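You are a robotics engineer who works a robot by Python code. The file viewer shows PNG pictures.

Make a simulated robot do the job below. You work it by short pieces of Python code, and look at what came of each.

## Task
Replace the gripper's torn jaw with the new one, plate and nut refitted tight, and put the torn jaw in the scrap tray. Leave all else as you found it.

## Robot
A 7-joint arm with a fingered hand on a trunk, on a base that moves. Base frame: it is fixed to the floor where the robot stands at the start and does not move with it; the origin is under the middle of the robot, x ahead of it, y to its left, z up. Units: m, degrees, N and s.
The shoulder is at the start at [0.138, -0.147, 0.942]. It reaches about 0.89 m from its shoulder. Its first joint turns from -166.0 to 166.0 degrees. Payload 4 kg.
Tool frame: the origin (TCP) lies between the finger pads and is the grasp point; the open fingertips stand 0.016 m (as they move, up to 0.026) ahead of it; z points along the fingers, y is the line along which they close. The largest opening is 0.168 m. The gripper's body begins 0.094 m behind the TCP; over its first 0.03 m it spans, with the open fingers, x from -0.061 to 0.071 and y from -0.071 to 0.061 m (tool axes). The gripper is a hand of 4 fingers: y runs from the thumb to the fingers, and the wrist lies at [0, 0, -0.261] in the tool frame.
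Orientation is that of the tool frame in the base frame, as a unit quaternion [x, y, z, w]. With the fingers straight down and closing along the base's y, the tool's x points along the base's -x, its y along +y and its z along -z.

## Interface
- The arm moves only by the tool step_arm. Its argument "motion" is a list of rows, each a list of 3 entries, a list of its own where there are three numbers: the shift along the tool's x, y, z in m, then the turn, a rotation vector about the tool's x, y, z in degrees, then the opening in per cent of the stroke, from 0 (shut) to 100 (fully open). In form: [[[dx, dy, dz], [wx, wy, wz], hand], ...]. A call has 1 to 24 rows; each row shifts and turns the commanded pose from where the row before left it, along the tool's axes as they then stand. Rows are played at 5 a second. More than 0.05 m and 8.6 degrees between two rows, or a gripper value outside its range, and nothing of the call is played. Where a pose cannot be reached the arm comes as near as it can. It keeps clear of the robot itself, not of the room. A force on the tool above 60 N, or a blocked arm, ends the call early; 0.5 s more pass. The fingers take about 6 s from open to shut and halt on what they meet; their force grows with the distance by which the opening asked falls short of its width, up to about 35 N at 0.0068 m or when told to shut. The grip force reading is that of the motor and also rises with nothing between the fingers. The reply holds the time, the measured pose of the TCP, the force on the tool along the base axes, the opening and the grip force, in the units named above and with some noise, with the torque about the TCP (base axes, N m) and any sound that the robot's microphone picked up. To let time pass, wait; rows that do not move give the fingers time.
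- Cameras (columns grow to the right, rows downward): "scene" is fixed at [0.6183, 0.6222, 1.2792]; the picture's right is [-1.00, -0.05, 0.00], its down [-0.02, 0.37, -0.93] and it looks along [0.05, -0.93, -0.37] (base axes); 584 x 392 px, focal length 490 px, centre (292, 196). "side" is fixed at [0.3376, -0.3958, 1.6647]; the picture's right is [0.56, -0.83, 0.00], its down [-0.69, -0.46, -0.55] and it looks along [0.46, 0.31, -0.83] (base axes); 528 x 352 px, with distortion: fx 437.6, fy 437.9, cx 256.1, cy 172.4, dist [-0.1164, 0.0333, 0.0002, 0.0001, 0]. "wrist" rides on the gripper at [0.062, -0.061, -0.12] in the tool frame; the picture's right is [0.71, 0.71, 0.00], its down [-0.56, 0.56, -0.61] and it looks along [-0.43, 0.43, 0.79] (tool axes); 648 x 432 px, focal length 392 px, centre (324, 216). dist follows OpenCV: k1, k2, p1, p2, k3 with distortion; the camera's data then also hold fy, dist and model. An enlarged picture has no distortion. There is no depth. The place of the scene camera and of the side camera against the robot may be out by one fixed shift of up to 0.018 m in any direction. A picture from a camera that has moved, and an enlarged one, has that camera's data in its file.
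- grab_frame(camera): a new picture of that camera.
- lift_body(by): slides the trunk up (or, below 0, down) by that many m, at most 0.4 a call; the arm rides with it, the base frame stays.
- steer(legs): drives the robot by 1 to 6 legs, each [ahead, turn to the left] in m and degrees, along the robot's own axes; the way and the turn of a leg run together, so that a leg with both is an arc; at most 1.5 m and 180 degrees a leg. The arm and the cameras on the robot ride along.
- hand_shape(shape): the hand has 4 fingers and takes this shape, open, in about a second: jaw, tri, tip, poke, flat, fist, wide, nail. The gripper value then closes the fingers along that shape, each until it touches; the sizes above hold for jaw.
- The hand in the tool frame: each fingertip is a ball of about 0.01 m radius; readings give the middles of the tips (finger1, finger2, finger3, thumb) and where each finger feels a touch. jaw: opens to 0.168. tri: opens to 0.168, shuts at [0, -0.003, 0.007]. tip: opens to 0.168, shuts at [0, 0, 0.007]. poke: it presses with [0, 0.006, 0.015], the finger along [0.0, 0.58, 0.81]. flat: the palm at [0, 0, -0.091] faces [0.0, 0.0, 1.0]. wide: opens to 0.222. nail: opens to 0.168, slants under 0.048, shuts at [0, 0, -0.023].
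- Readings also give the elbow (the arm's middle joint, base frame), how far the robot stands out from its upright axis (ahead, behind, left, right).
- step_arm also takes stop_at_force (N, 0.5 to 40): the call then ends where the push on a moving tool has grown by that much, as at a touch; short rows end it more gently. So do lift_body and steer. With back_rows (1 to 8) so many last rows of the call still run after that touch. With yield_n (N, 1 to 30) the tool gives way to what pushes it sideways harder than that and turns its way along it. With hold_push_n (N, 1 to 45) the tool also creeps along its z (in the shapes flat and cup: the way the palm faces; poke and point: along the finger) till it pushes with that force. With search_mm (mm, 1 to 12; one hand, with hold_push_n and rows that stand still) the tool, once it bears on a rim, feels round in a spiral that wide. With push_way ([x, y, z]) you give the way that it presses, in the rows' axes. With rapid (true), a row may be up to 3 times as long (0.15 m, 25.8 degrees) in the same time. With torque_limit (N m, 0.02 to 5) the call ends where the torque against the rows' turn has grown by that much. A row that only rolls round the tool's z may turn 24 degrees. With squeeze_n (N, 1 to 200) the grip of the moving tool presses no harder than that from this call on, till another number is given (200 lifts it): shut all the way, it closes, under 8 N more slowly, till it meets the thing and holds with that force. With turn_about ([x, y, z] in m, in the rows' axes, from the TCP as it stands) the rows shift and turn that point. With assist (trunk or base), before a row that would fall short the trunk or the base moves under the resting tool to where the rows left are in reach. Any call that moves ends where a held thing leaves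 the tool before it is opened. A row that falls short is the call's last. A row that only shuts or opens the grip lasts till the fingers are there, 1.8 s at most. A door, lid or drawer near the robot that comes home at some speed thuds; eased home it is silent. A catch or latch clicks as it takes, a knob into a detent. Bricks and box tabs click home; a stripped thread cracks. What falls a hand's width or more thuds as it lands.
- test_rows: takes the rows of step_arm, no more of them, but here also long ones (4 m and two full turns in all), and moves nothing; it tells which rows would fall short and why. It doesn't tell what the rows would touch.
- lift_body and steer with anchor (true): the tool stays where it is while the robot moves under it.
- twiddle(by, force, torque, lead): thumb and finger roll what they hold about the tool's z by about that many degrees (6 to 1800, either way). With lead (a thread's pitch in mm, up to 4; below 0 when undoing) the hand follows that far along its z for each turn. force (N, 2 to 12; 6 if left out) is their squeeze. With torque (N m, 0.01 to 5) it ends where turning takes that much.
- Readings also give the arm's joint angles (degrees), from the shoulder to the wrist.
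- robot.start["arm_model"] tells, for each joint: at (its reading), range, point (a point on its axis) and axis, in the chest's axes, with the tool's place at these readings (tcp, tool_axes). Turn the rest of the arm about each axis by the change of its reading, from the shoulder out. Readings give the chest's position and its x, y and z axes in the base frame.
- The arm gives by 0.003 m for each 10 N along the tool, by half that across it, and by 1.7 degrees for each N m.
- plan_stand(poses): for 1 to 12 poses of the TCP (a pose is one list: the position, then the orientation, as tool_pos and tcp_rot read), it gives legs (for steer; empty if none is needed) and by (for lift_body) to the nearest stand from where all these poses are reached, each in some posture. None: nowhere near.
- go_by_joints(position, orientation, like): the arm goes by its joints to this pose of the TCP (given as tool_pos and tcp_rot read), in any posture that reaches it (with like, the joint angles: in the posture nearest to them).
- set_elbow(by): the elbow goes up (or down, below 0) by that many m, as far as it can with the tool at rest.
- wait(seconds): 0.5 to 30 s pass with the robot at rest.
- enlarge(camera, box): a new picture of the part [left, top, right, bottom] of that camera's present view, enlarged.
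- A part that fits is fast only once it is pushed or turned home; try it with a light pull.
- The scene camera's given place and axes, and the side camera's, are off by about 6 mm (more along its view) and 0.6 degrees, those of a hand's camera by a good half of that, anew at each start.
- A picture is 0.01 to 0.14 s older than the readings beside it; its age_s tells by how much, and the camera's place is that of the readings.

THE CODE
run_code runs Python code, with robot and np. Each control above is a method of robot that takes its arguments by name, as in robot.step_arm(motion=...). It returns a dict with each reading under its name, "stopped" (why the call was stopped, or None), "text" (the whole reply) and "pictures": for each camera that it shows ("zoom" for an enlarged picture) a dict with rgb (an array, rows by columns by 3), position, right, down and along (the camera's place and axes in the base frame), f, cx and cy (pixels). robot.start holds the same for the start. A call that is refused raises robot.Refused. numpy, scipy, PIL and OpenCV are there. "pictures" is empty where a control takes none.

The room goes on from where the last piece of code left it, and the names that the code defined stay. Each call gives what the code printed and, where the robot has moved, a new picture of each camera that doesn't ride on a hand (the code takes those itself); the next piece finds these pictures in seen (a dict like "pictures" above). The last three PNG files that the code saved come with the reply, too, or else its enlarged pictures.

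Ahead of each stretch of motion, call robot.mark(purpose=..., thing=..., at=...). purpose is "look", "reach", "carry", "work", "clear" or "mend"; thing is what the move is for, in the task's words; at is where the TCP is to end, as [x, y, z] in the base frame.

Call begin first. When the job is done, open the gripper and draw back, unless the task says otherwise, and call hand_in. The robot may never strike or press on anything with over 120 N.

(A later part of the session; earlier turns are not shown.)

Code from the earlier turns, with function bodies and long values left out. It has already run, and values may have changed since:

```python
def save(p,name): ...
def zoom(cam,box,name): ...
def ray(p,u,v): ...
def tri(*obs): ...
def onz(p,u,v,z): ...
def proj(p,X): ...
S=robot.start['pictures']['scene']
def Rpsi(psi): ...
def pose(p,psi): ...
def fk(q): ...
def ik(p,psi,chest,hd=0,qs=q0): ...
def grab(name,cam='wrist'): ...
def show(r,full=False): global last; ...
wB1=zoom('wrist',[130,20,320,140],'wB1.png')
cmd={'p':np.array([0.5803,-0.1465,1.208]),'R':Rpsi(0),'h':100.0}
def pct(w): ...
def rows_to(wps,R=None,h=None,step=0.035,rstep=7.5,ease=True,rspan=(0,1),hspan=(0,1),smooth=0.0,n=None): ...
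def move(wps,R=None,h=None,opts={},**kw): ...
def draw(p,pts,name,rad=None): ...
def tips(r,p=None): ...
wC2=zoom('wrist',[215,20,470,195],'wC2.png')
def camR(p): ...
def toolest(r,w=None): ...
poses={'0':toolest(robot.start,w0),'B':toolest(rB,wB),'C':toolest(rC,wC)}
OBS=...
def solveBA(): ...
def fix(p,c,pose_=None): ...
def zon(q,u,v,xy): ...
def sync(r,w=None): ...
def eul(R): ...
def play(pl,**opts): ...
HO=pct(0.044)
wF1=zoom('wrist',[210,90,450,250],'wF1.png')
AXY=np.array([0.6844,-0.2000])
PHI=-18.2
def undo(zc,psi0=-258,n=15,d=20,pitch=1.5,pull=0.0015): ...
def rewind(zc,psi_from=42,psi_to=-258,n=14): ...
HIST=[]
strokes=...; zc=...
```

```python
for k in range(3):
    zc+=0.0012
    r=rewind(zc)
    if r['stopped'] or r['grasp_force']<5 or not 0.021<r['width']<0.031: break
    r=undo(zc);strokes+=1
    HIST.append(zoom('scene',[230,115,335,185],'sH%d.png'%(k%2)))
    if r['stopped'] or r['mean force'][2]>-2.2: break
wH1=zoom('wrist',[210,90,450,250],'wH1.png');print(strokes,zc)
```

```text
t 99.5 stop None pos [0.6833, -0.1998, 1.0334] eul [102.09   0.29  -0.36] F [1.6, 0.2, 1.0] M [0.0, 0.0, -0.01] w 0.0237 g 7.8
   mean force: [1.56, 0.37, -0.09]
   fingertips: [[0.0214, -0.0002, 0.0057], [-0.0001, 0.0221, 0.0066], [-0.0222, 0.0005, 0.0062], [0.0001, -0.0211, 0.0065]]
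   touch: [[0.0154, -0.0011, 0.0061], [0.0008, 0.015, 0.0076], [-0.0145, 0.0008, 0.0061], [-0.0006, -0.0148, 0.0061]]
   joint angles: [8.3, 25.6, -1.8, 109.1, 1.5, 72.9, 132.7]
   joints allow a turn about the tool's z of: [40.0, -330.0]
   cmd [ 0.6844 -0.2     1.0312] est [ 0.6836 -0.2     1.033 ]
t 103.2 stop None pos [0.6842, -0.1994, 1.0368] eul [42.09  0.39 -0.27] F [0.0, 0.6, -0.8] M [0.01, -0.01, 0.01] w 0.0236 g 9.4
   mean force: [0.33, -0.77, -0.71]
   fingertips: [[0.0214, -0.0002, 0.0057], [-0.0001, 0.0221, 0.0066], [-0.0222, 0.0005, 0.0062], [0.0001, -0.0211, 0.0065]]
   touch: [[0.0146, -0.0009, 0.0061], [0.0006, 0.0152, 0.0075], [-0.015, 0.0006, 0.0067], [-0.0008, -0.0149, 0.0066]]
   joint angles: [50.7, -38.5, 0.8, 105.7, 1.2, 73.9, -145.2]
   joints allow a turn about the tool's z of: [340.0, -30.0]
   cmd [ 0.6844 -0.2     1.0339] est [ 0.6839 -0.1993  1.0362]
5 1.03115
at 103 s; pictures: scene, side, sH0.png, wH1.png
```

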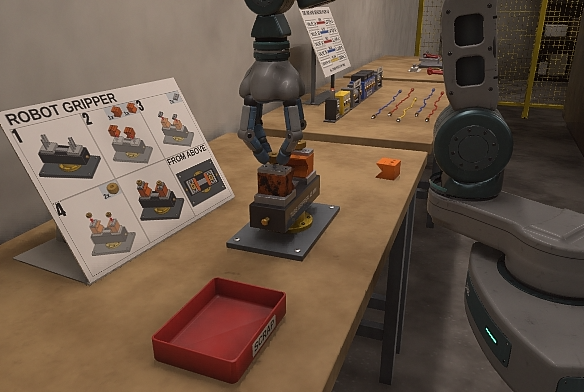

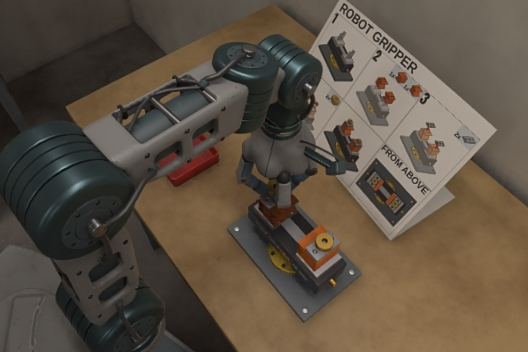

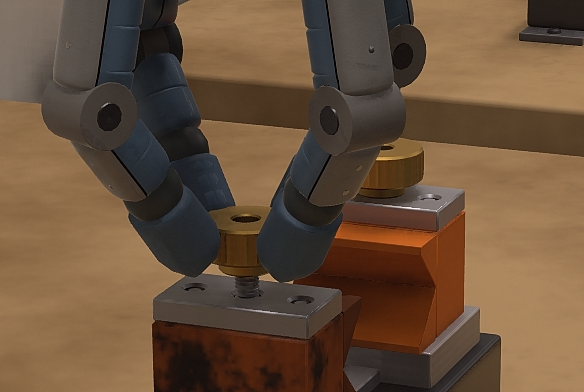

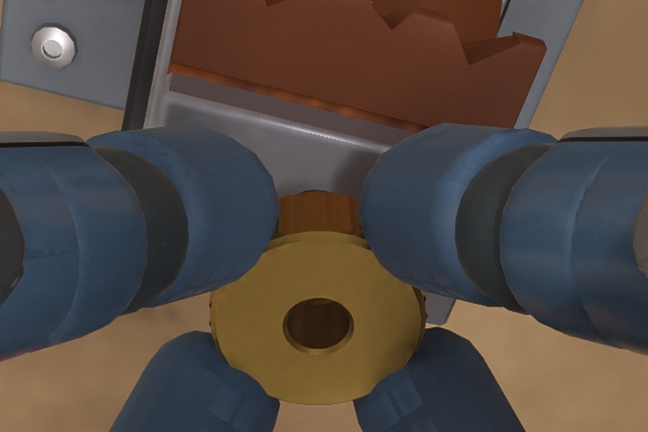

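```python
rNutFree=last;wNutFree=wH1;print(toolest(last,wH1)[0])
cv=np.array([np.cos(np.radians(PHI)),np.sin(np.radians(PHI))]);bv=np.array([-cv[1],cv[0]])
def G(c,b,z): return np.r_[AXY+c*cv+b*bv,z]
sync(last,wH1)
NUT=G(-0.075,0.13,0.881);print(NUT)
robot.mark(purpose='carry',thing='nut',at=NUT.tolist())
move([G(0,0,1.07),np.r_[NUT[:2],1.05],np.r_[NUT[:2],0.892]],Rpsi(-63),0,smooth=0.05,rspan=(0.05,0.95))
r=move([np.r_[NUT[:2],0.874]],h=0,n=9,ease=False,opts=dict(stop_at_force=2))
wI1=zoom('wrist',[210,90,450,250],'wI1.png');print(toolest(r,wI1)[0])
u=proj(fix(S,'s'),NUT);print(u)
sI=zoom('scene',[int(u[0])-50,int(u[1])-40,int(u[0])+50,int(u[1])+27],'sI.png')
```

```text
[ 0.6838 -0.1992  1.0363]
[ 0.6538 -0.0531  0.881 ]
t 107.7 stop None pos [0.6548, -0.0526, 0.8914] eul [-63.34  -0.02   0.26] F [-0.5, -1.3, -0.5] M [0.0, -0.04, -0.01] w 0.0236 g 9.8
   fingertips: [[0.0205, 0.0002, 0.0061], [-0.0001, 0.0221, 0.0066], [-0.0222, 0.0005, 0.0062], [0.0001, -0.0211, 0.0065]]
   touch: [[0.0155, 0.0006, 0.0058], [0.0001, 0.0148, 0.0069], [-0.0147, 0.0004, 0.0061], [0.0, -0.0141, 0.0078]]
   joint angles: [23.8, -26.5, -2.4, 141.5, -0.3, 40.9, -23.6]
   joints allow a turn about the tool's z of: [220.0, -160.0]
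   cmd [ 0.6538 -0.0531  0.892 ]
t 109.7 stop stopped in row 7: the force on the tool changed by as much as was asked; the commanded pose now lies on the row's line, as far along as the tool got pos [0.6553, -0.0521, 0.8801] eul [-63.34  -0.02   0.26] F [-0.2, -0.4, -0.5] M [-0.02, 0.04, 0.02] w 0.0237 g 10.2
   fingertips: [[0.0205, 0.0002, 0.0061], [-0.0001, 0.0221, 0.0066], [-0.0222, 0.0005, 0.0062], [0.0001, -0.0211, 0.0065]]
   touch: [[0.0148, 0.0002, 0.0062], [0.0003, 0.0149, 0.0074], [-0.0154, -0.0002, 0.0065], [0.0001, -0.0139, 0.0074]]
   joint angles: [23.5, -26.5, -0.3, 142.2, -0.3, 38.1, -23.5]
   joints allow a turn about the tool's z of: [220.0, -160.0]
   stopped in row 7: the force on the tool changed by as much as was asked; the commanded pose now lies on the row's line, as far along as the tool got
   cmd [ 0.6553 -0.0521  0.8801]
[ 0.6554 -0.0525  0.88  ]
[287.4208 272.0148]
at 110 s; pictures: scene, side, wI1.png, sI.png
```

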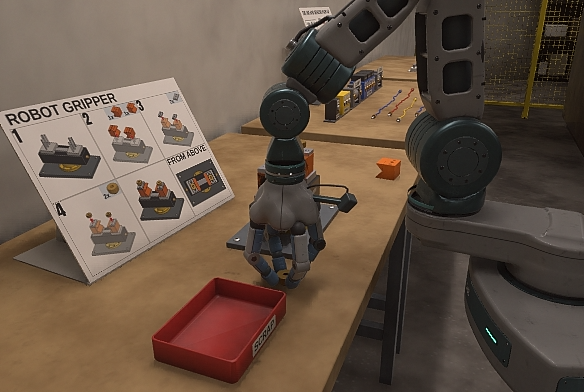

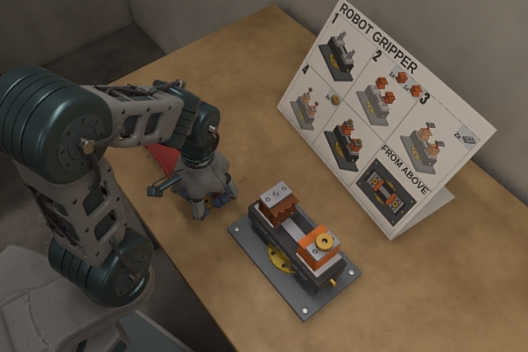

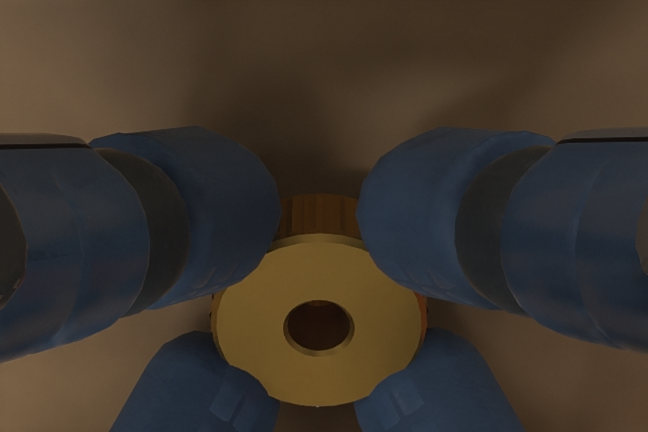

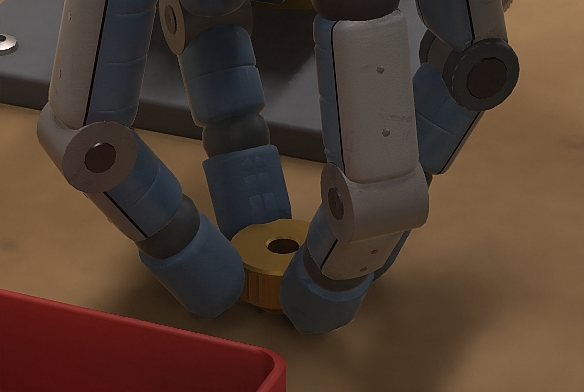

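```python
rNutDown=last;wNutDown=wI1;NUTP,NUTR=toolest(last,wI1)
dP=zoom('side',[245,172,325,232],'dP.png')
robot.mark(purpose='clear',thing='nut',at=[*NUTP[:2],0.93])
cmd['p']=NUTP.copy()
play([(cmd['p'],cmd['R'],HO)])
robot.mark(purpose='reach',thing='plate',at=G(0,0,1.016).tolist())
move([np.r_[NUTP[:2],1.06],G(0,0,1.075),G(0,0,1.036)],Rpsi(PHI-90),pct(0.066),smooth=0.05,rspan=(0.1,0.85),hspan=(0.1,0.5))
wJ=grab('wJ.png');rJ=last
wJ1=zoom('wrist',[200,90,455,260],'wJ1.png');poses['J']=toolest(rJ,wJ1);print(poses['J'][0],eul(poses['J'][1]))
```

```text
t 110.7 stop None pos [0.6551, -0.052, 0.8801] eul [-63.34  -0.02   0.26] F [0.1, -0.4, 0.2] M [0.03, -0.02, 0.03] w 0.0464 g 0.0
   mean force: [0.13, -0.11, 0.28]
   fingertips: [[0.0308, -0.0008, 0.0052], [0.0002, 0.0312, 0.0074], [-0.0318, -0.0001, 0.0061], [0.0005, -0.0316, 0.0061]]
   joint angles: [23.6, -26.5, -0.3, 142.2, -0.3, 38.1, -23.5]
   joints allow a turn about the tool's z of: [220.0, -160.0]
   cmd [ 0.6554 -0.0525  0.88  ] est [ 0.6549 -0.0522  0.8801]
t 113.8 stop None pos [0.6845, -0.2012, 1.0358] eul [-108.3    -0.35    0.11] F [0.4, 0.3, 0.2] M [0.0, 0.0, -0.02] w 0.0662 g 0.0
   fingertips: [[0.0426, -0.0001, 0.0067], [-0.0004, 0.0415, 0.0074], [-0.042, -0.0003, 0.0062], [0.0008, -0.0428, 0.0067]]
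   joint angles: [32.0, -9.6, -4.4, 111.4, -0.6, 72.9, -3.4]
   joints allow a turn about the tool's z of: [190.0, -180.0]
   cmd [ 0.6844 -0.2     1.036 ]
[ 0.6842 -0.2004  1.0362] [-108.37   -0.25    0.11]
at 114 s; pictures: scene, side, dP.png, wJ.png, wJ1.png
```

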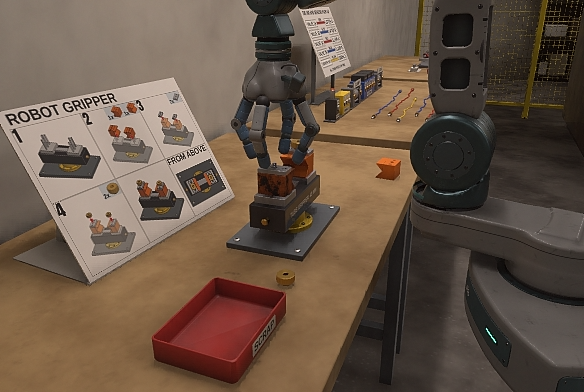

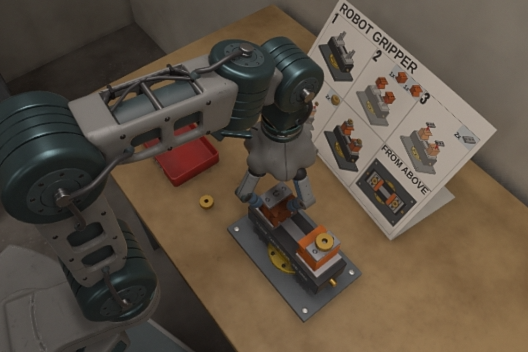

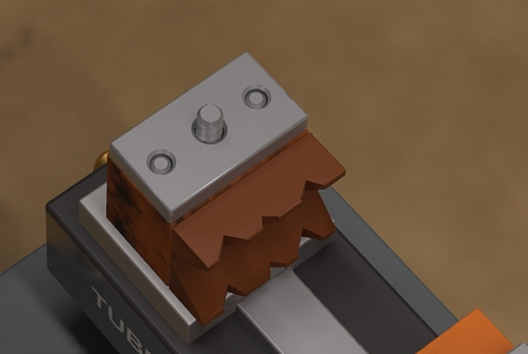

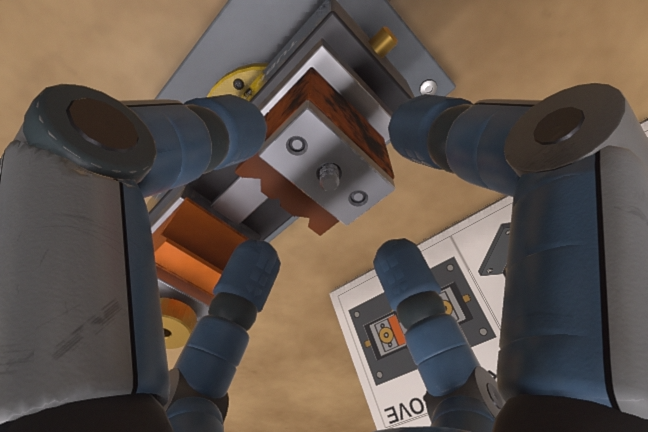

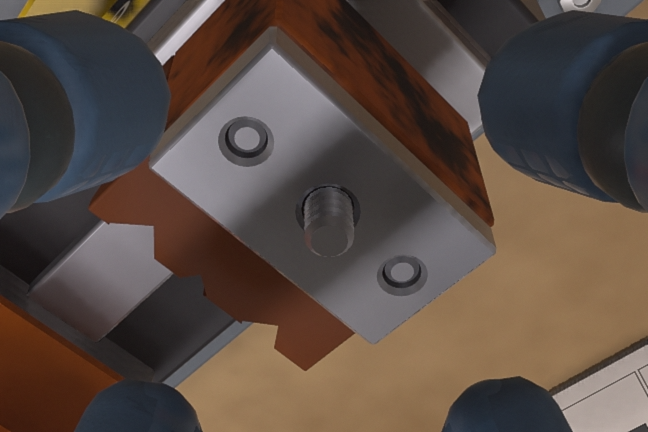

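```python
OBS['P1'].append(('J',wJ1,246,140));OBS['P2']+= [('J',wJ1,402,273),('d',dP,257,97)]
OBS['K1'].append(('J',wJ1,273,45));OBS['K2'].append(('J',wJ1,151,165));OBS['K3'].append(('J',wJ1,495,249));OBS['K4'].append(('J',wJ1,373,343))
OBS['ST']=[('J',wJ1,329,239),('d',dP,209,113)]
OBS['L1']=[('J',wJ1,90,208),('d',dP,208,266),('C',wC2,232,65),('F',wF1,540,321)]
OBS['L2']=[('J',wJ1,307,371),('d',dP,345,170),('B',wB1,43,207)]
BA=solveBA();X=BA[5]
def toG(P): d=np.array(P[:2])-AXY;return np.array([d@cv,d@bv,P[2]])
for k in X: print(k,toG(X[k]))
```

```text
rms 0.7427223711699945 W [-0.0004 -0.0016  0.006   0.0028  0.0005  0.0026] [0.0005 0.0006 0.0008 0.0028 0.0021 0.003 ] S [-0.0043 -0.0011 -0.0023 -0.0019 -0.0049 -0.0032] D [ 0.0027  0.0033  0.0045 -0.0068  0.0002  0.0002] sh [-0.003   0.0059  0.0044]
N [ 0.6848 -0.1998  1.0245] [0.0004 0.0003 0.0008]
N2 [ 0.6458 -0.3179  1.0244] [0.0008 0.0012 0.0009]
P1 [ 0.6671 -0.1944  1.0073] [0.0003 0.0003 0.0008]
S1 [ 0.6412 -0.1406  0.8745] [0.0007 0.0007 0.0012]
B1 [ 0.6319 -0.1231  0.8722] [0.0007 0.0007 0.0012]
B2 [ 0.5583 -0.3478  0.8723] [0.0012 0.0016 0.0012]
K1 [ 0.6642 -0.1782  1.0071] [0.0003 0.0003 0.0008]
K2 [ 0.6542 -0.2061  1.0067] [0.0004 0.0003 0.0008]
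K3 [ 0.7142 -0.1945  1.0072] [0.0004 0.0004 0.0008]
K4 [ 0.7051 -0.2219  1.0072] [0.0004 0.0003 0.0008]
T2 [0.7033 0.1752 0.8951] [0.0015 0.0015 0.0015]
T4 [0.8102 0.1368 0.8963] [0.0014 0.0014 0.0016]
NE [ 0.6846 -0.2     1.0262] [0.0004 0.0004 0.0008]
P2 [ 0.7021 -0.206   1.0073] [0.0004 0.0004 0.0008]
ST [ 0.6844 -0.1997  1.0169] [0.0004 0.0005 0.001 ]
L1 [ 0.649  -0.2227  0.9996] [0.0004 0.0004 0.0008]
L2 [ 0.6998 -0.2395  0.9996] [0.0005 0.0005 0.001 ]
0 [ 0.3772 -0.1458  1.1484]
B [ 0.5802 -0.1461  1.2079]
C [ 0.6821 -0.195   1.0653]
D [ 0.6856 -0.2002  1.0253]
E [ 0.6855 -0.1981  1.0284]
F [ 0.6836 -0.2011  1.026 ]
J [ 0.6838 -0.2007  1.0362]
N [0.0003 0.0003 1.0245]
N2 [ 0.0001 -0.1241  1.0244]
P1 [-0.0182 -0.0001  1.0073]
S1 [-0.0596  0.043   0.8745]
B1 [-0.0739  0.0566  0.8722]
B2 [-0.0736 -0.1798  0.8723]
K1 [-0.026   0.0144  1.0071]
K2 [-0.0268 -0.0153  1.0067]
K3 [0.0266 0.0146 1.0072]
K4 [ 0.0265 -0.0143  1.0072]
T2 [-0.0993  0.3623  0.8951]
T4 [0.0144 0.3593 0.8963]
NE [0.0002 0.     1.0262]
P2 [ 0.0187 -0.0001  1.0073]
ST [-0.0001  0.0003  1.0169]
L1 [-0.0265 -0.0326  0.9996]
L2 [ 0.027  -0.0327  0.9996]
at 114 s; pictures: none, as the robot has not moved
```

```python
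AXY=np.array([0.6846,-0.2001])
cmd.update(p=BA[4]['J'][0].copy(),R=Rpsi(-108.3))
move([G(0,0,1.016)],Rpsi(PHI-90),n=4)
r=play([(cmd['p'],cmd['R'],0)]*3,squeeze_n=8)
wK1=zoom('wrist',[200,90,455,260],'wK1.png');rK=last;print(toolest(rK,wK1)[0])
sK=zoom('scene',[230,125,335,195],'sK.png')
```

```text
t 114.9 stop None pos [0.6851, -0.2004, 1.016] eul [-108.3    -0.25    0.04] F [-0.8, 0.6, -0.3] M [0.0, -0.02, 0.02] w 0.0662 g 0.0
   fingertips: [[0.0426, -0.0001, 0.0067], [-0.0004, 0.0415, 0.0074], [-0.042, -0.0003, 0.0062], [0.0008, -0.0428, 0.0067]]
   joint angles: [31.9, -9.7, -3.3, 114.1, -0.4, 69.1, -3.4]
   joints allow a turn about the tool's z of: [190.0, -180.0]
   cmd [ 0.6846 -0.2001  1.016 ]
t 117.7 stop None pos [0.6844, -0.2005, 1.0182] eul [-108.3    -0.25    0.04] F [0.4, 0.0, 2.7] M [0.0, -0.02, -0.02] w 0.0422 g 4.7
   mean force: [0.09, 0.22, 1.14]
   fingertips: [[0.0215, -0.0005, 0.0063], [0.0003, 0.0323, 0.006], [-0.0211, -0.0001, 0.0067], [-0.0006, -0.0334, 0.0057]]
   touch: [[0.0155, -0.0004, 0.0113], [0.0005, 0.026, 0.0109], [-0.0147, 0.0001, 0.0105], [0.0003, -0.0283, 0.01]]
   joint angles: [31.9, -9.6, -3.4, 114.0, -0.4, 69.2, -3.4]
   joints allow a turn about the tool's z of: [190.0, -180.0]
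   cmd [ 0.6846 -0.2001  1.016 ] est [ 0.6849 -0.2004  1.0185]
[ 0.685  -0.2002  1.0178]
at 118 s; pictures: scene, side, wK1.png, sK.png
```

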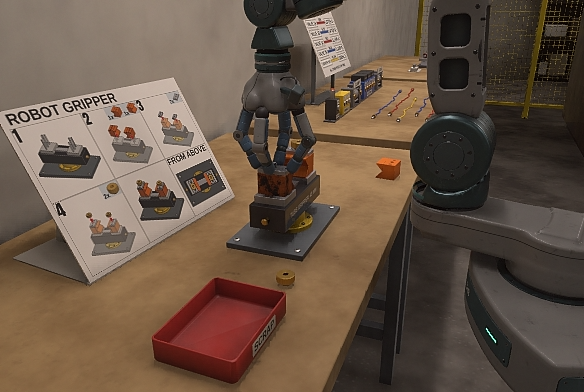

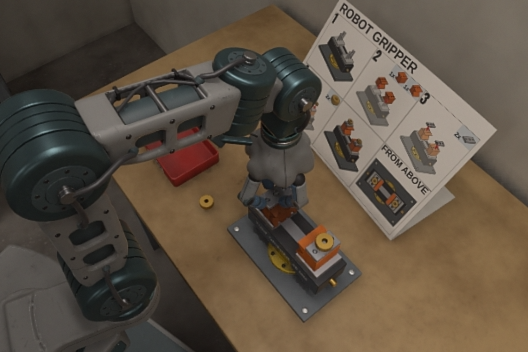

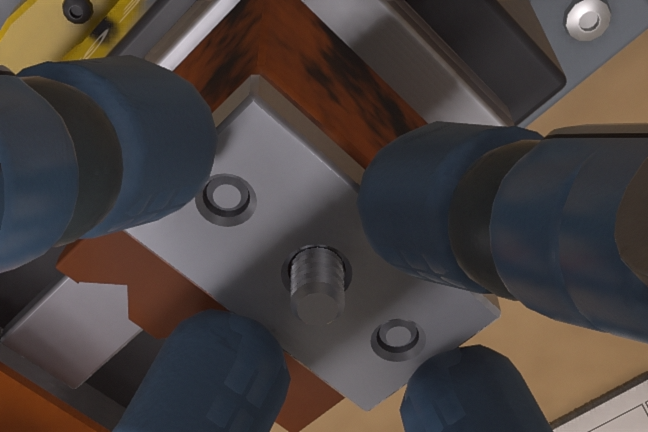

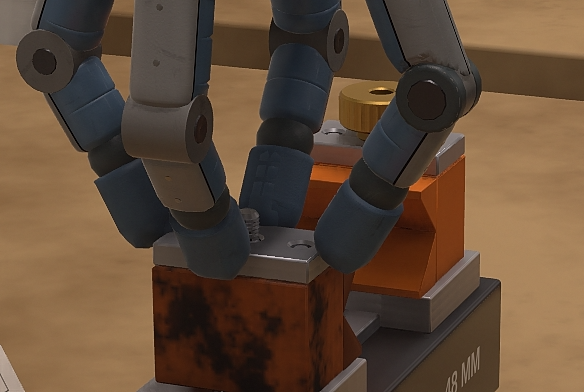

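```python
robot.mark(purpose='mend',thing='plate',at=G(0,0,1.012).tolist())
R_=Rpsi(PHI-90)
play([(G(0,0,1.016),R_,pct(0.064)),(G(0,0,1.014),R_,pct(0.064)),(G(0,0,1.0115),R_,pct(0.064))])
r=play([(cmd['p'],cmd['R'],0)]*3,squeeze_n=8)
wK1=zoom('wrist',[200,90,455,260],'wK1.png');rK=last;print(toolest(rK,wK1)[0])
sK=zoom('scene',[230,125,335,195],'sK.png')
```

```text
t 119.3 stop None pos [0.6835, -0.1994, 1.0108] eul [-108.3    -0.25    0.04] F [-0.7, 0.0, -0.3] M [-0.01, 0.02, 0.03] w 0.0651 g 0.2
   fingertips: [[0.0427, -0.0003, 0.0068], [0.0, 0.0419, 0.0072], [-0.0427, 0.0003, 0.0064], [-0.0001, -0.0422, 0.0075]]
   joint angles: [31.9, -9.7, -3.2, 115.1, -0.4, 67.9, -3.5]
   joints allow a turn about the tool's z of: [190.0, -180.0]
   cmd [ 0.6846 -0.2001  1.0115] est [ 0.6843 -0.1995  1.0115]
t 121.7 stop None pos [0.6835, -0.199, 1.011] eul [-108.3    -0.16   -0.03] F [-0.6, 1.0, -0.7] M [-0.07, -0.01, 0.01] w 0.0475 g 7.4
   mean force: [-0.29, 0.08, 0.26]
   fingertips: [[0.0217, 0.0006, 0.0068], [-0.0001, 0.0342, 0.0071], [-0.0352, -0.0003, 0.0063], [-0.0004, -0.0336, 0.0066]]
   touch: [[0.0147, -0.0002, 0.0066], [-0.0008, 0.0268, 0.0065], [-0.0337, 0.0003, 0.0122], [0.0004, -0.0267, 0.0064]]
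   joint angles: [31.8, -9.8, -3.3, 115.2, -0.1, 67.9, -3.6]
   joints allow a turn about the tool's z of: [190.0, -180.0]
   cmd [ 0.6846 -0.2001  1.0115] est [ 0.6842 -0.199   1.0116]
[ 0.6841 -0.1993  1.0111]
at 122 s; pictures: scene, side, wK1.png, sK.png
```

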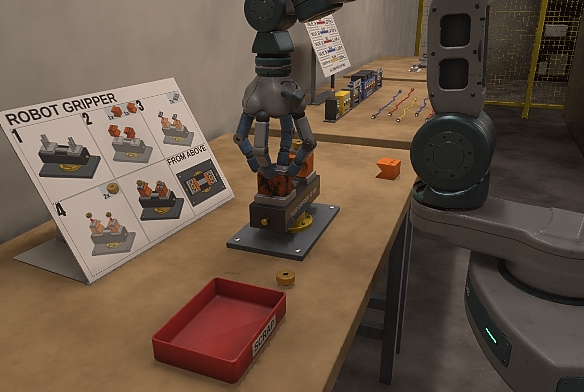

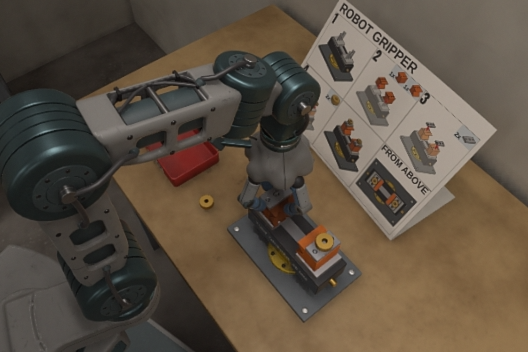

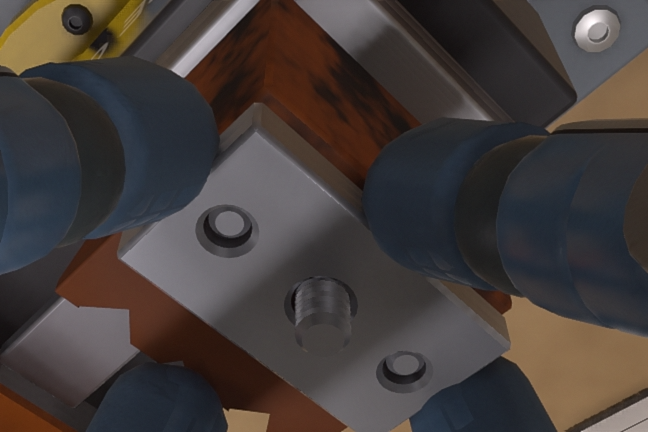

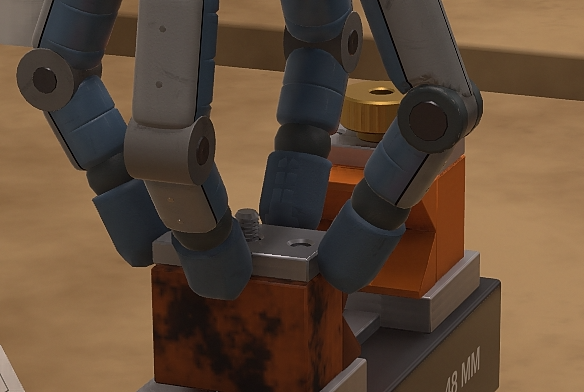

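```python
REST=G(0,-0.124,1.037)
robot.mark(purpose='carry',thing='plate',at=REST.tolist())
r=play([(G(0,0,z),R_,0) for z in (1.013,1.015,1.017,1.018,1.018,1.018)])
wL1=zoom('wrist',[200,90,455,260],'wL1.png');rL=last;print(toolest(rL,wL1)[0])
sL=zoom('scene',[230,125,335,195],'sL.png')
```

```text
t 123.4 stop None pos [0.684, -0.1991, 1.0185] eul [-108.3    -0.25    0.04] F [0.1, 0.2, -0.9] M [0.01, -0.04, -0.02] w 0.0472 g 7.6
   mean force: [0.18, 0.79, -0.93]
   fingertips: [[0.0209, 0.0005, 0.0055], [0.0, 0.0345, 0.0062], [-0.0266, -0.0007, 0.0028], [-0.0004, -0.0336, 0.0066]]
   touch: [[0.0142, 0.0004, 0.0058], [0.0004, 0.0271, 0.0052], -, [0.0, -0.027, 0.006]]
   joint angles: [31.8, -9.6, -3.6, 114.2, -0.4, 69.2, -3.3]
   joints allow a turn about the tool's z of: [190.0, -180.0]
   cmd [ 0.6846 -0.2001  1.018 ] est [ 0.6846 -0.1992  1.0186]
[ 0.6844 -0.1991  1.0184]
at 123 s; pictures: scene, side, wL1.png, sL.png
```

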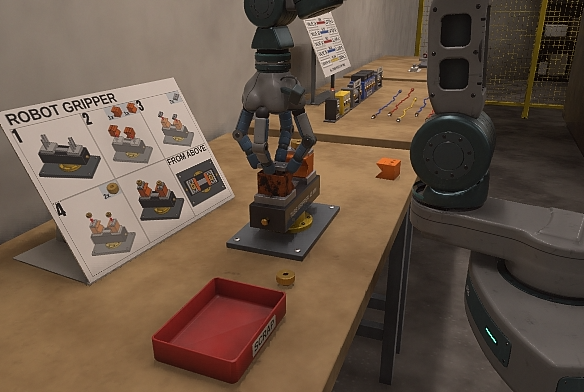

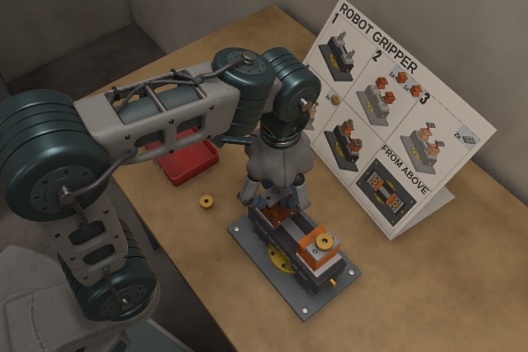

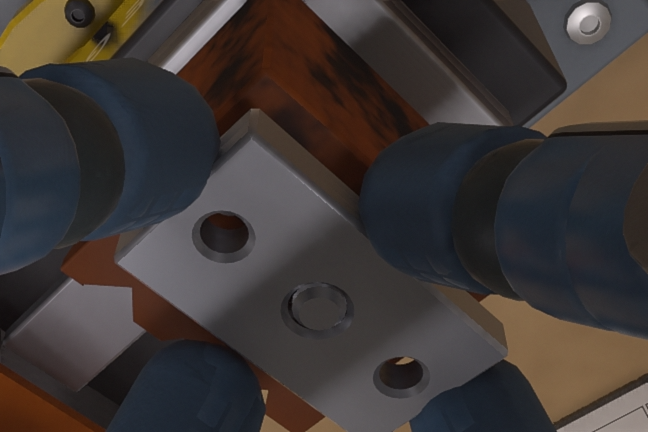

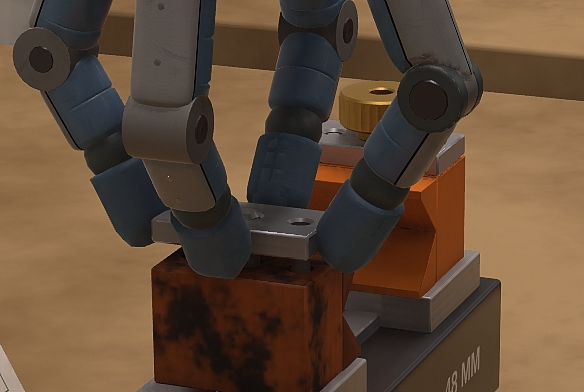

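```python
move([G(0,0,1.06),G(0,-0.124,1.06),G(0,-0.124,1.044)],smooth=0.018,step=0.018)
wM1=zoom('wrist',[200,105,455,275],'wM1.png');rM=last;print(toG(toolest(rM,wM1)[0]))
sM=zoom('scene',[255,110,345,170],'sM.png')
dM=zoom('side',[245,165,365,265],'dM.png')
```

```text
t 126.5 stop None pos [0.6444, -0.3181, 1.0436] eul [-108.3    -0.25    0.04] F [0.2, 1.0, -0.8] M [-0.01, -0.02, -0.02] w 0.0469 g 8.1
   fingertips: [[0.0209, 0.0005, 0.0055], [0.0, 0.0345, 0.0062], [-0.0266, -0.0007, 0.0028], [-0.0004, -0.0336, 0.0066]]
   touch: [[0.0135, 0.0004, 0.0051], [0.0003, 0.0274, 0.0064], -, [0.0, -0.0269, 0.0065]]
   joint angles: [43.6, -5.1, 1.8, 102.8, -0.8, 75.2, -19.3]
   joints allow a turn about the tool's z of: [200.0, -160.0]
   cmd [ 0.6459 -0.3179  1.044 ]
[-0.0007 -0.1248  1.0443]
at 126 s; pictures: scene, side, wM1.png, sM.png, dM.png
```

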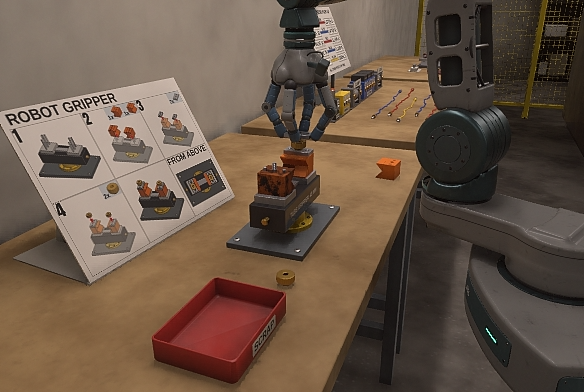

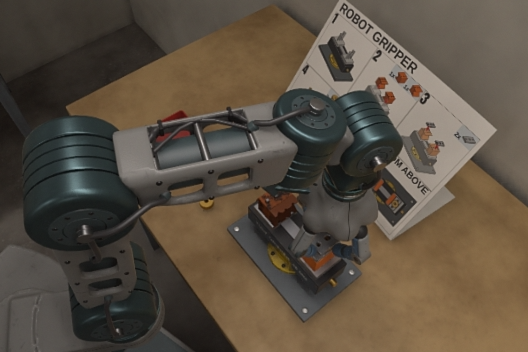

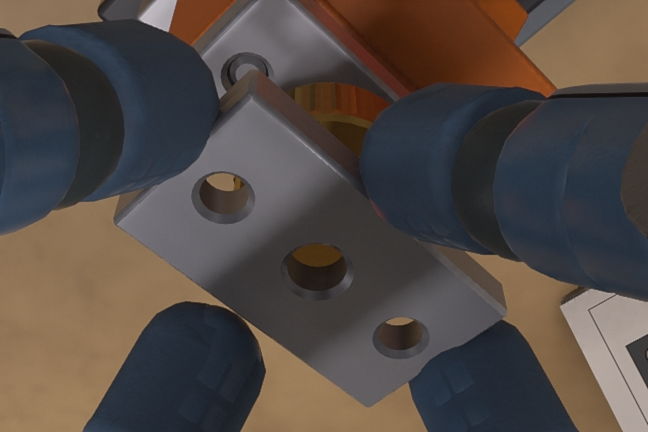

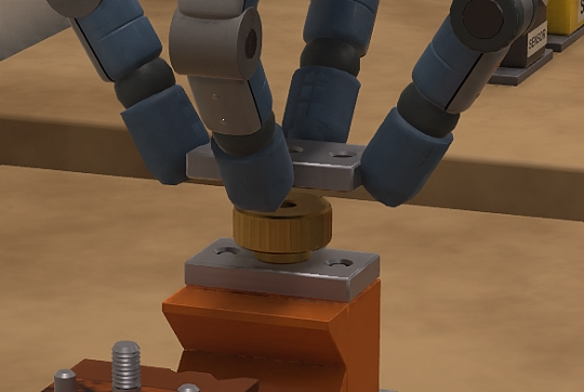

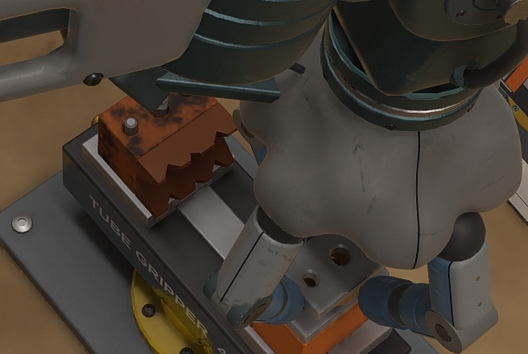

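```python
pM=toolest(rM,wM1);q=fix(wM1,'w',pM)
print('pin',toG(onz(q,246,71,1.0073)))
hs=[toG(onz(q,*uv,pM[0][2]-0.003)) for uv in [(223,197),(317,271),(401,338)]];print(hs)
off=hs[1][:2]-[0,-0.124];print(off)
cmd['p']=pM[0].copy()
tgt=np.r_[pM[0][:2]-off[0]*cv-off[1]*bv,1.032]
r=move([np.r_[tgt[:2],1.040],tgt],h=0,n=8,ease=False,opts=dict(stop_at_force=2))
wN1=zoom('wrist',[200,105,455,275],'wN1.png');rN=last;print(toG(toolest(rN,wN1)[0]))
sN=zoom('scene',[255,110,345,170],'sN.png')
```

```text
pin [-0.02   -0.1234  1.0073]
[array([-0.0192, -0.1265,  1.0413]), array([-0.0006, -0.1264,  1.0413]), array([ 0.018 , -0.1265,  1.0413])]
[-0.0006 -0.0024]
t 128.5 stop stopped in row 8: the force on the tool changed by as much as was asked; the commanded pose now lies on the row's line, as far along as the tool got pos [0.6465, -0.3163, 1.0353] eul [-108.3    -0.25    0.04] F [-0.1, -0.9, 0.1] M [0.01, 0.01, 0.03] w 0.0472 g 7.7
   fingertips: [[0.0209, 0.0005, 0.0055], [0.0, 0.0345, 0.0062], [-0.0266, -0.0007, 0.0028], [-0.0004, -0.0336, 0.0066]]
   touch: [[0.0139, 0.0003, 0.0061], [-0.0001, 0.0268, 0.0066], -, [-0.0005, -0.0274, 0.0063]]
   joint angles: [43.3, -5.2, 2.2, 104.3, -0.7, 73.4, -19.0]
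   joints allow a turn about the tool's z of: [200.0, -160.0]
   stopped in row 8: the force on the tool changed by as much as was asked; the commanded pose now lies on the row's line, as far along as the tool got
   cmd [ 0.6465 -0.3163  1.0353]
[ 0.0005 -0.122   1.0356]
at 129 s; pictures: scene, side, wN1.png, sN.png
```

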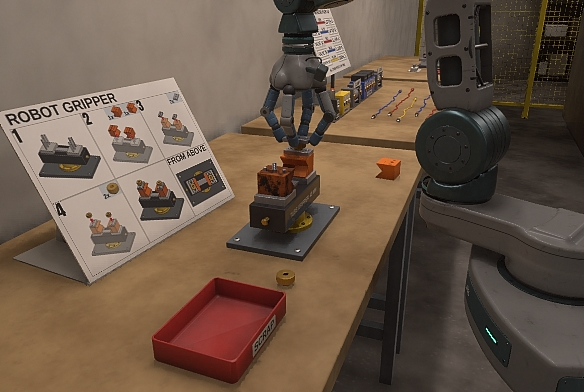

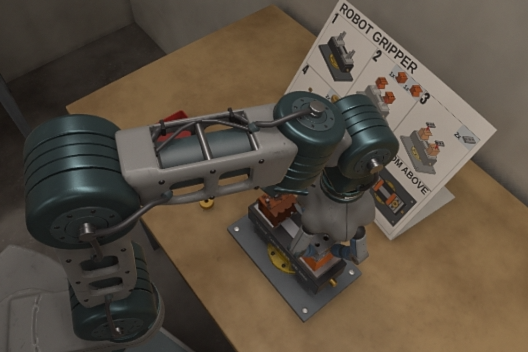

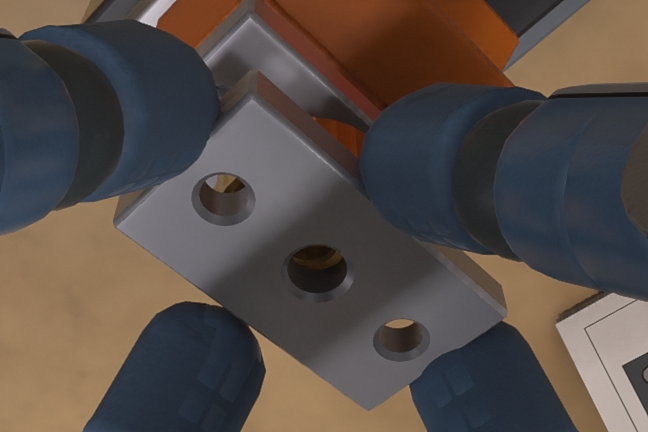

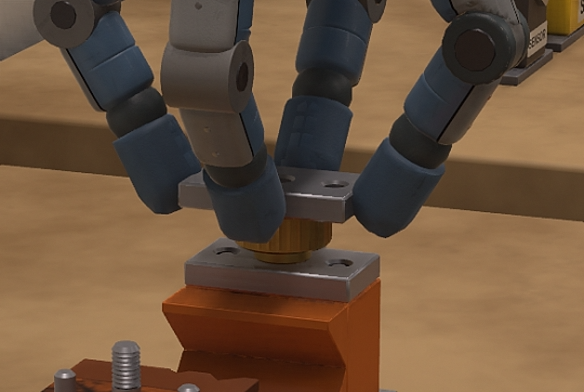

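```python
pN=toolest(rN,wN1);cmd.update(p=pN[0].copy(),R=R_)
robot.mark(purpose='clear',thing='plate',at=[*pN[0][:2],1.065])
HJ=pct(0.068)
play([(cmd['p'],R_,HJ)])
wN2=zoom('wrist',[200,105,455,275],'wN2.png');rN2=last
robot.mark(purpose='reach',thing='torn jaw',at=G(0,-0.009,0.999).tolist())
move([np.r_[pN[0][:2],1.068],G(0,-0.009,1.068),G(0,-0.009,0.999)],smooth=0.018,step=0.025)
wO=grab('wO.png');rO=last;print(toG(toolest(rO,wO)[0]))
sO=zoom('scene',[230,125,335,195],'sO.png')
```

```text
t 129.7 stop None pos [0.6462, -0.3163, 1.0344] eul [-108.3    -0.25    0.04] F [-0.1, -0.1, 0.2] M [-0.04, -0.01, 0.0] w 0.0689 g 0.0
   mean force: [0.2, 0.24, 0.18]
   fingertips: [[0.0436, -0.0002, 0.0058], [0.0007, 0.0431, 0.0057], [-0.0429, -0.0001, 0.0058], [-0.0009, -0.0436, 0.0057]]
   joint angles: [43.4, -5.2, 2.0, 104.5, -0.7, 73.4, -19.1]
   joints allow a turn about the tool's z of: [200.0, -160.0]
   cmd [ 0.647  -0.3162  1.0356] est [ 0.6463 -0.3163  1.0351]
t 132.4 stop None pos [0.6823, -0.2054, 0.9978] eul [-108.3    -0.25    0.04] F [-0.6, -1.2, -0.5] M [0.02, -0.01, -0.02] w 0.0692 g 0.0
   fingertips: [[0.0437, 0.0, 0.006], [0.0007, 0.0431, 0.0057], [-0.0434, -0.0003, 0.0072], [-0.0009, -0.0436, 0.0057]]
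   joint angles: [31.4, -7.7, -2.5, 117.2, -0.4, 65.2, -4.9]
   joints allow a turn about the tool's z of: [190.0, -180.0]
   cmd [ 0.6818 -0.2086  0.999 ]
[-0.0011 -0.0057  0.9977]
at 132 s; pictures: scene, side, wN2.png, wO.png, sO.png
```

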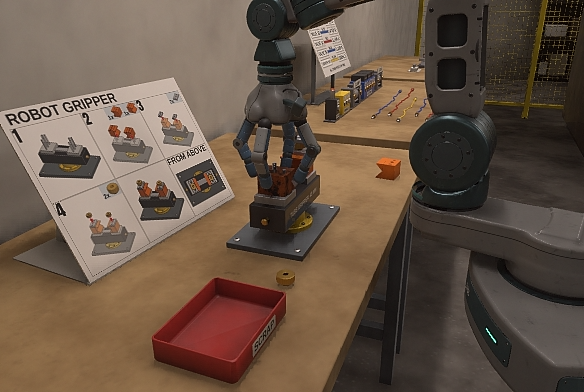

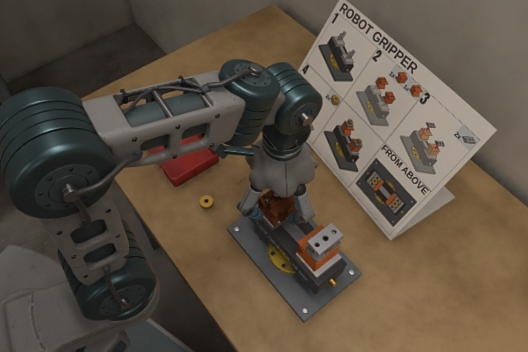

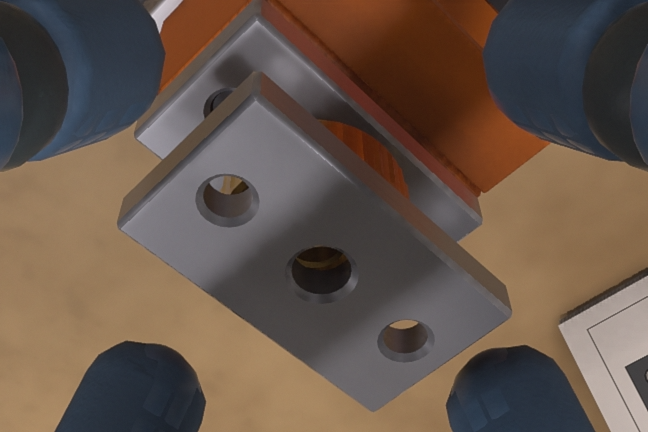

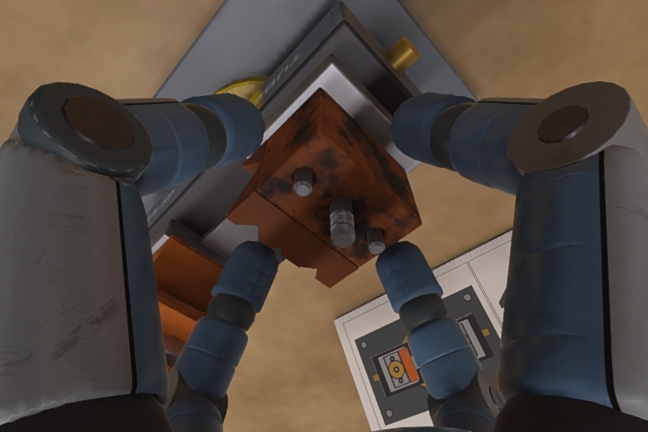

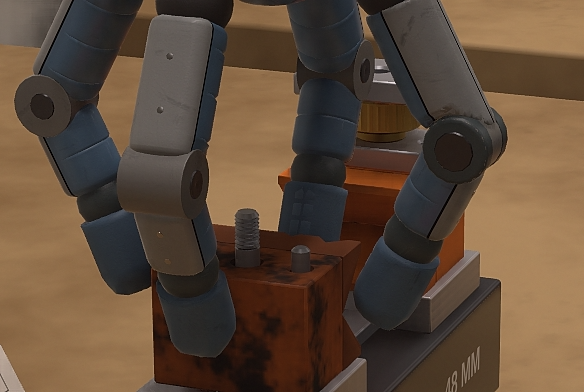

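```python
wO1=zoom('wrist',[190,110,460,290],'wO1.png');poses['O']=toolest(rO,wO1)
cmd['p']=G(-0.0007,-0.007,0.998)
r=play([(G(0,-0.007,0.999),R_,0)]*3,squeeze_n=10)
wP1=zoom('wrist',[190,110,460,290],'wP1.png');rP=last;print(toG(toolest(rP,wP1)[0]))
sP=zoom('scene',[230,125,335,195],'sP.png')
```

```text
t 133.5 stop None pos [0.6831, -0.2076, 0.9987] eul [-108.39   -0.16   -0.03] F [-0.2, -0.2, -0.4] M [0.0, 0.0, 0.0] w 0.0516 g 0.0
   mean force: [0.01, 0.12, 0.08]
   fingertips: [[0.0326, 0.0005, 0.0056], [0.0001, 0.035, 0.007], [-0.0336, 0.0003, 0.0074], [0.0001, -0.0368, 0.0071]]
   touch: [-, [-0.0004, 0.0256, 0.0066], [-0.0254, -0.0002, 0.0028], -]
   joint angles: [31.5, -7.7, -2.3, 116.6, -0.4, 65.6, -5.0]
   joints allow a turn about the tool's z of: [190.0, -180.0]
   cmd [ 0.6824 -0.2067  0.999 ] est [ 0.683  -0.2071  0.9994]
[ 0.0007 -0.0069  0.9995]
at 133 s; pictures: scene, side, wO1.png, wP1.png, sP.png
```

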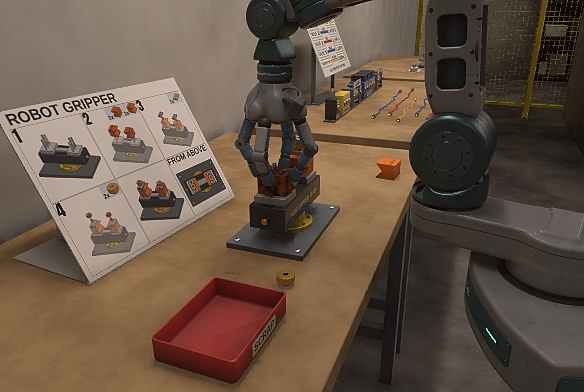

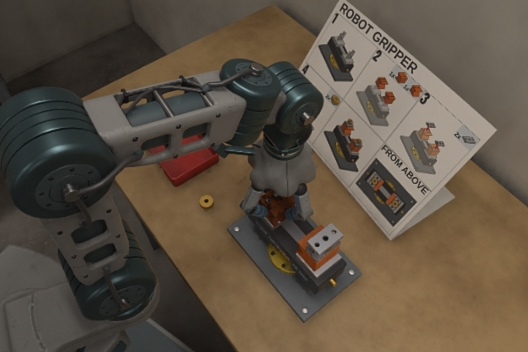

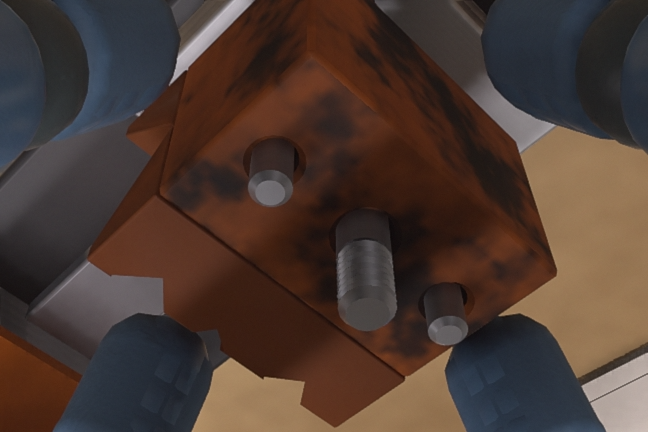

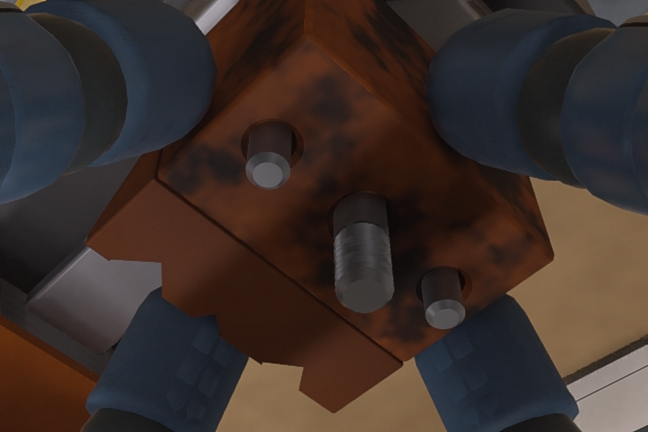

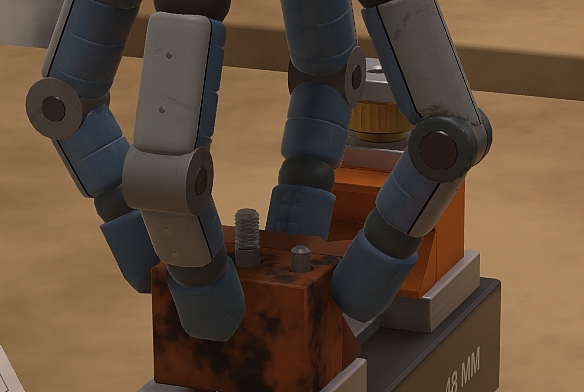

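```python
r=robot.wait(seconds=0.5);show(r)
wP1=zoom('wrist',[190,110,460,290],'wP1.png');rP=last;print(toG(toolest(rP,wP1)[0]))
if r['grasp_force']>6:
    robot.mark(purpose='carry',thing='torn jaw',at=[0.731,0.085,0.905])
    r=move([G(0,-0.007,1.072)],h=0,n=12,ease=False,opts=dict(stop_at_force=10))
    wQ1=zoom('wrist',[190,110,460,290],'wQ1.png');rQ=last;print(toG(toolest(rQ,wQ1)[0]))
    sQ=zoom('scene',[210,110,345,200],'sQ.png')
```

```text
t 134.0 stop None pos [0.683, -0.2072, 0.9983] eul [-108.23   -0.25    0.04] F [0.0, -0.7, -0.1] M [-0.01, 0.01, 0.01] w 0.0512 g 10.0
   mean force: [0.39, 0.34, 0.16]
   fingertips: [[0.0308, -0.0001, 0.0063], [-0.0001, 0.0337, 0.0063], [-0.032, -0.0002, 0.005], [-0.0003, -0.035, 0.0061]]
   touch: [[0.0231, -0.0004, 0.0062], [0.0005, 0.026, 0.0061], [-0.0256, -0.0003, 0.0016], [-0.0011, -0.0279, 0.006]]
   joint angles: [31.4, -7.7, -2.3, 116.7, -0.4, 65.5, -5.0]
[ 0.0006 -0.0063  0.999 ]
t 137.3 stop None pos [0.6805, -0.2079, 1.0714] eul [-108.23   -0.25    0.04] F [-0.2, -0.6, -1.4] M [0.01, 0.0, -0.03] w 0.0503 g 9.8
   fingertips: [[0.0294, 0.0002, 0.0054], [0.0002, 0.0326, 0.0067], [-0.0311, -0.0002, 0.005], [-0.0003, -0.035, 0.0061]]
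   touch: [[0.0229, -0.0003, 0.0057], [0.0003, 0.0257, 0.0058], [-0.0262, -0.0003, 0.0022], [-0.0005, -0.028, 0.0055]]
   joint angles: [31.3, -6.8, -5.2, 105.1, -0.9, 80.0, -5.1]
   joints allow a turn about the tool's z of: [190.0, -180.0]
   cmd [ 0.6824 -0.2067  1.072 ]
[-0.0009 -0.0091  1.0718]
at 137 s; pictures: scene, side, wP1.png, wQ1.png, sQ.png
```

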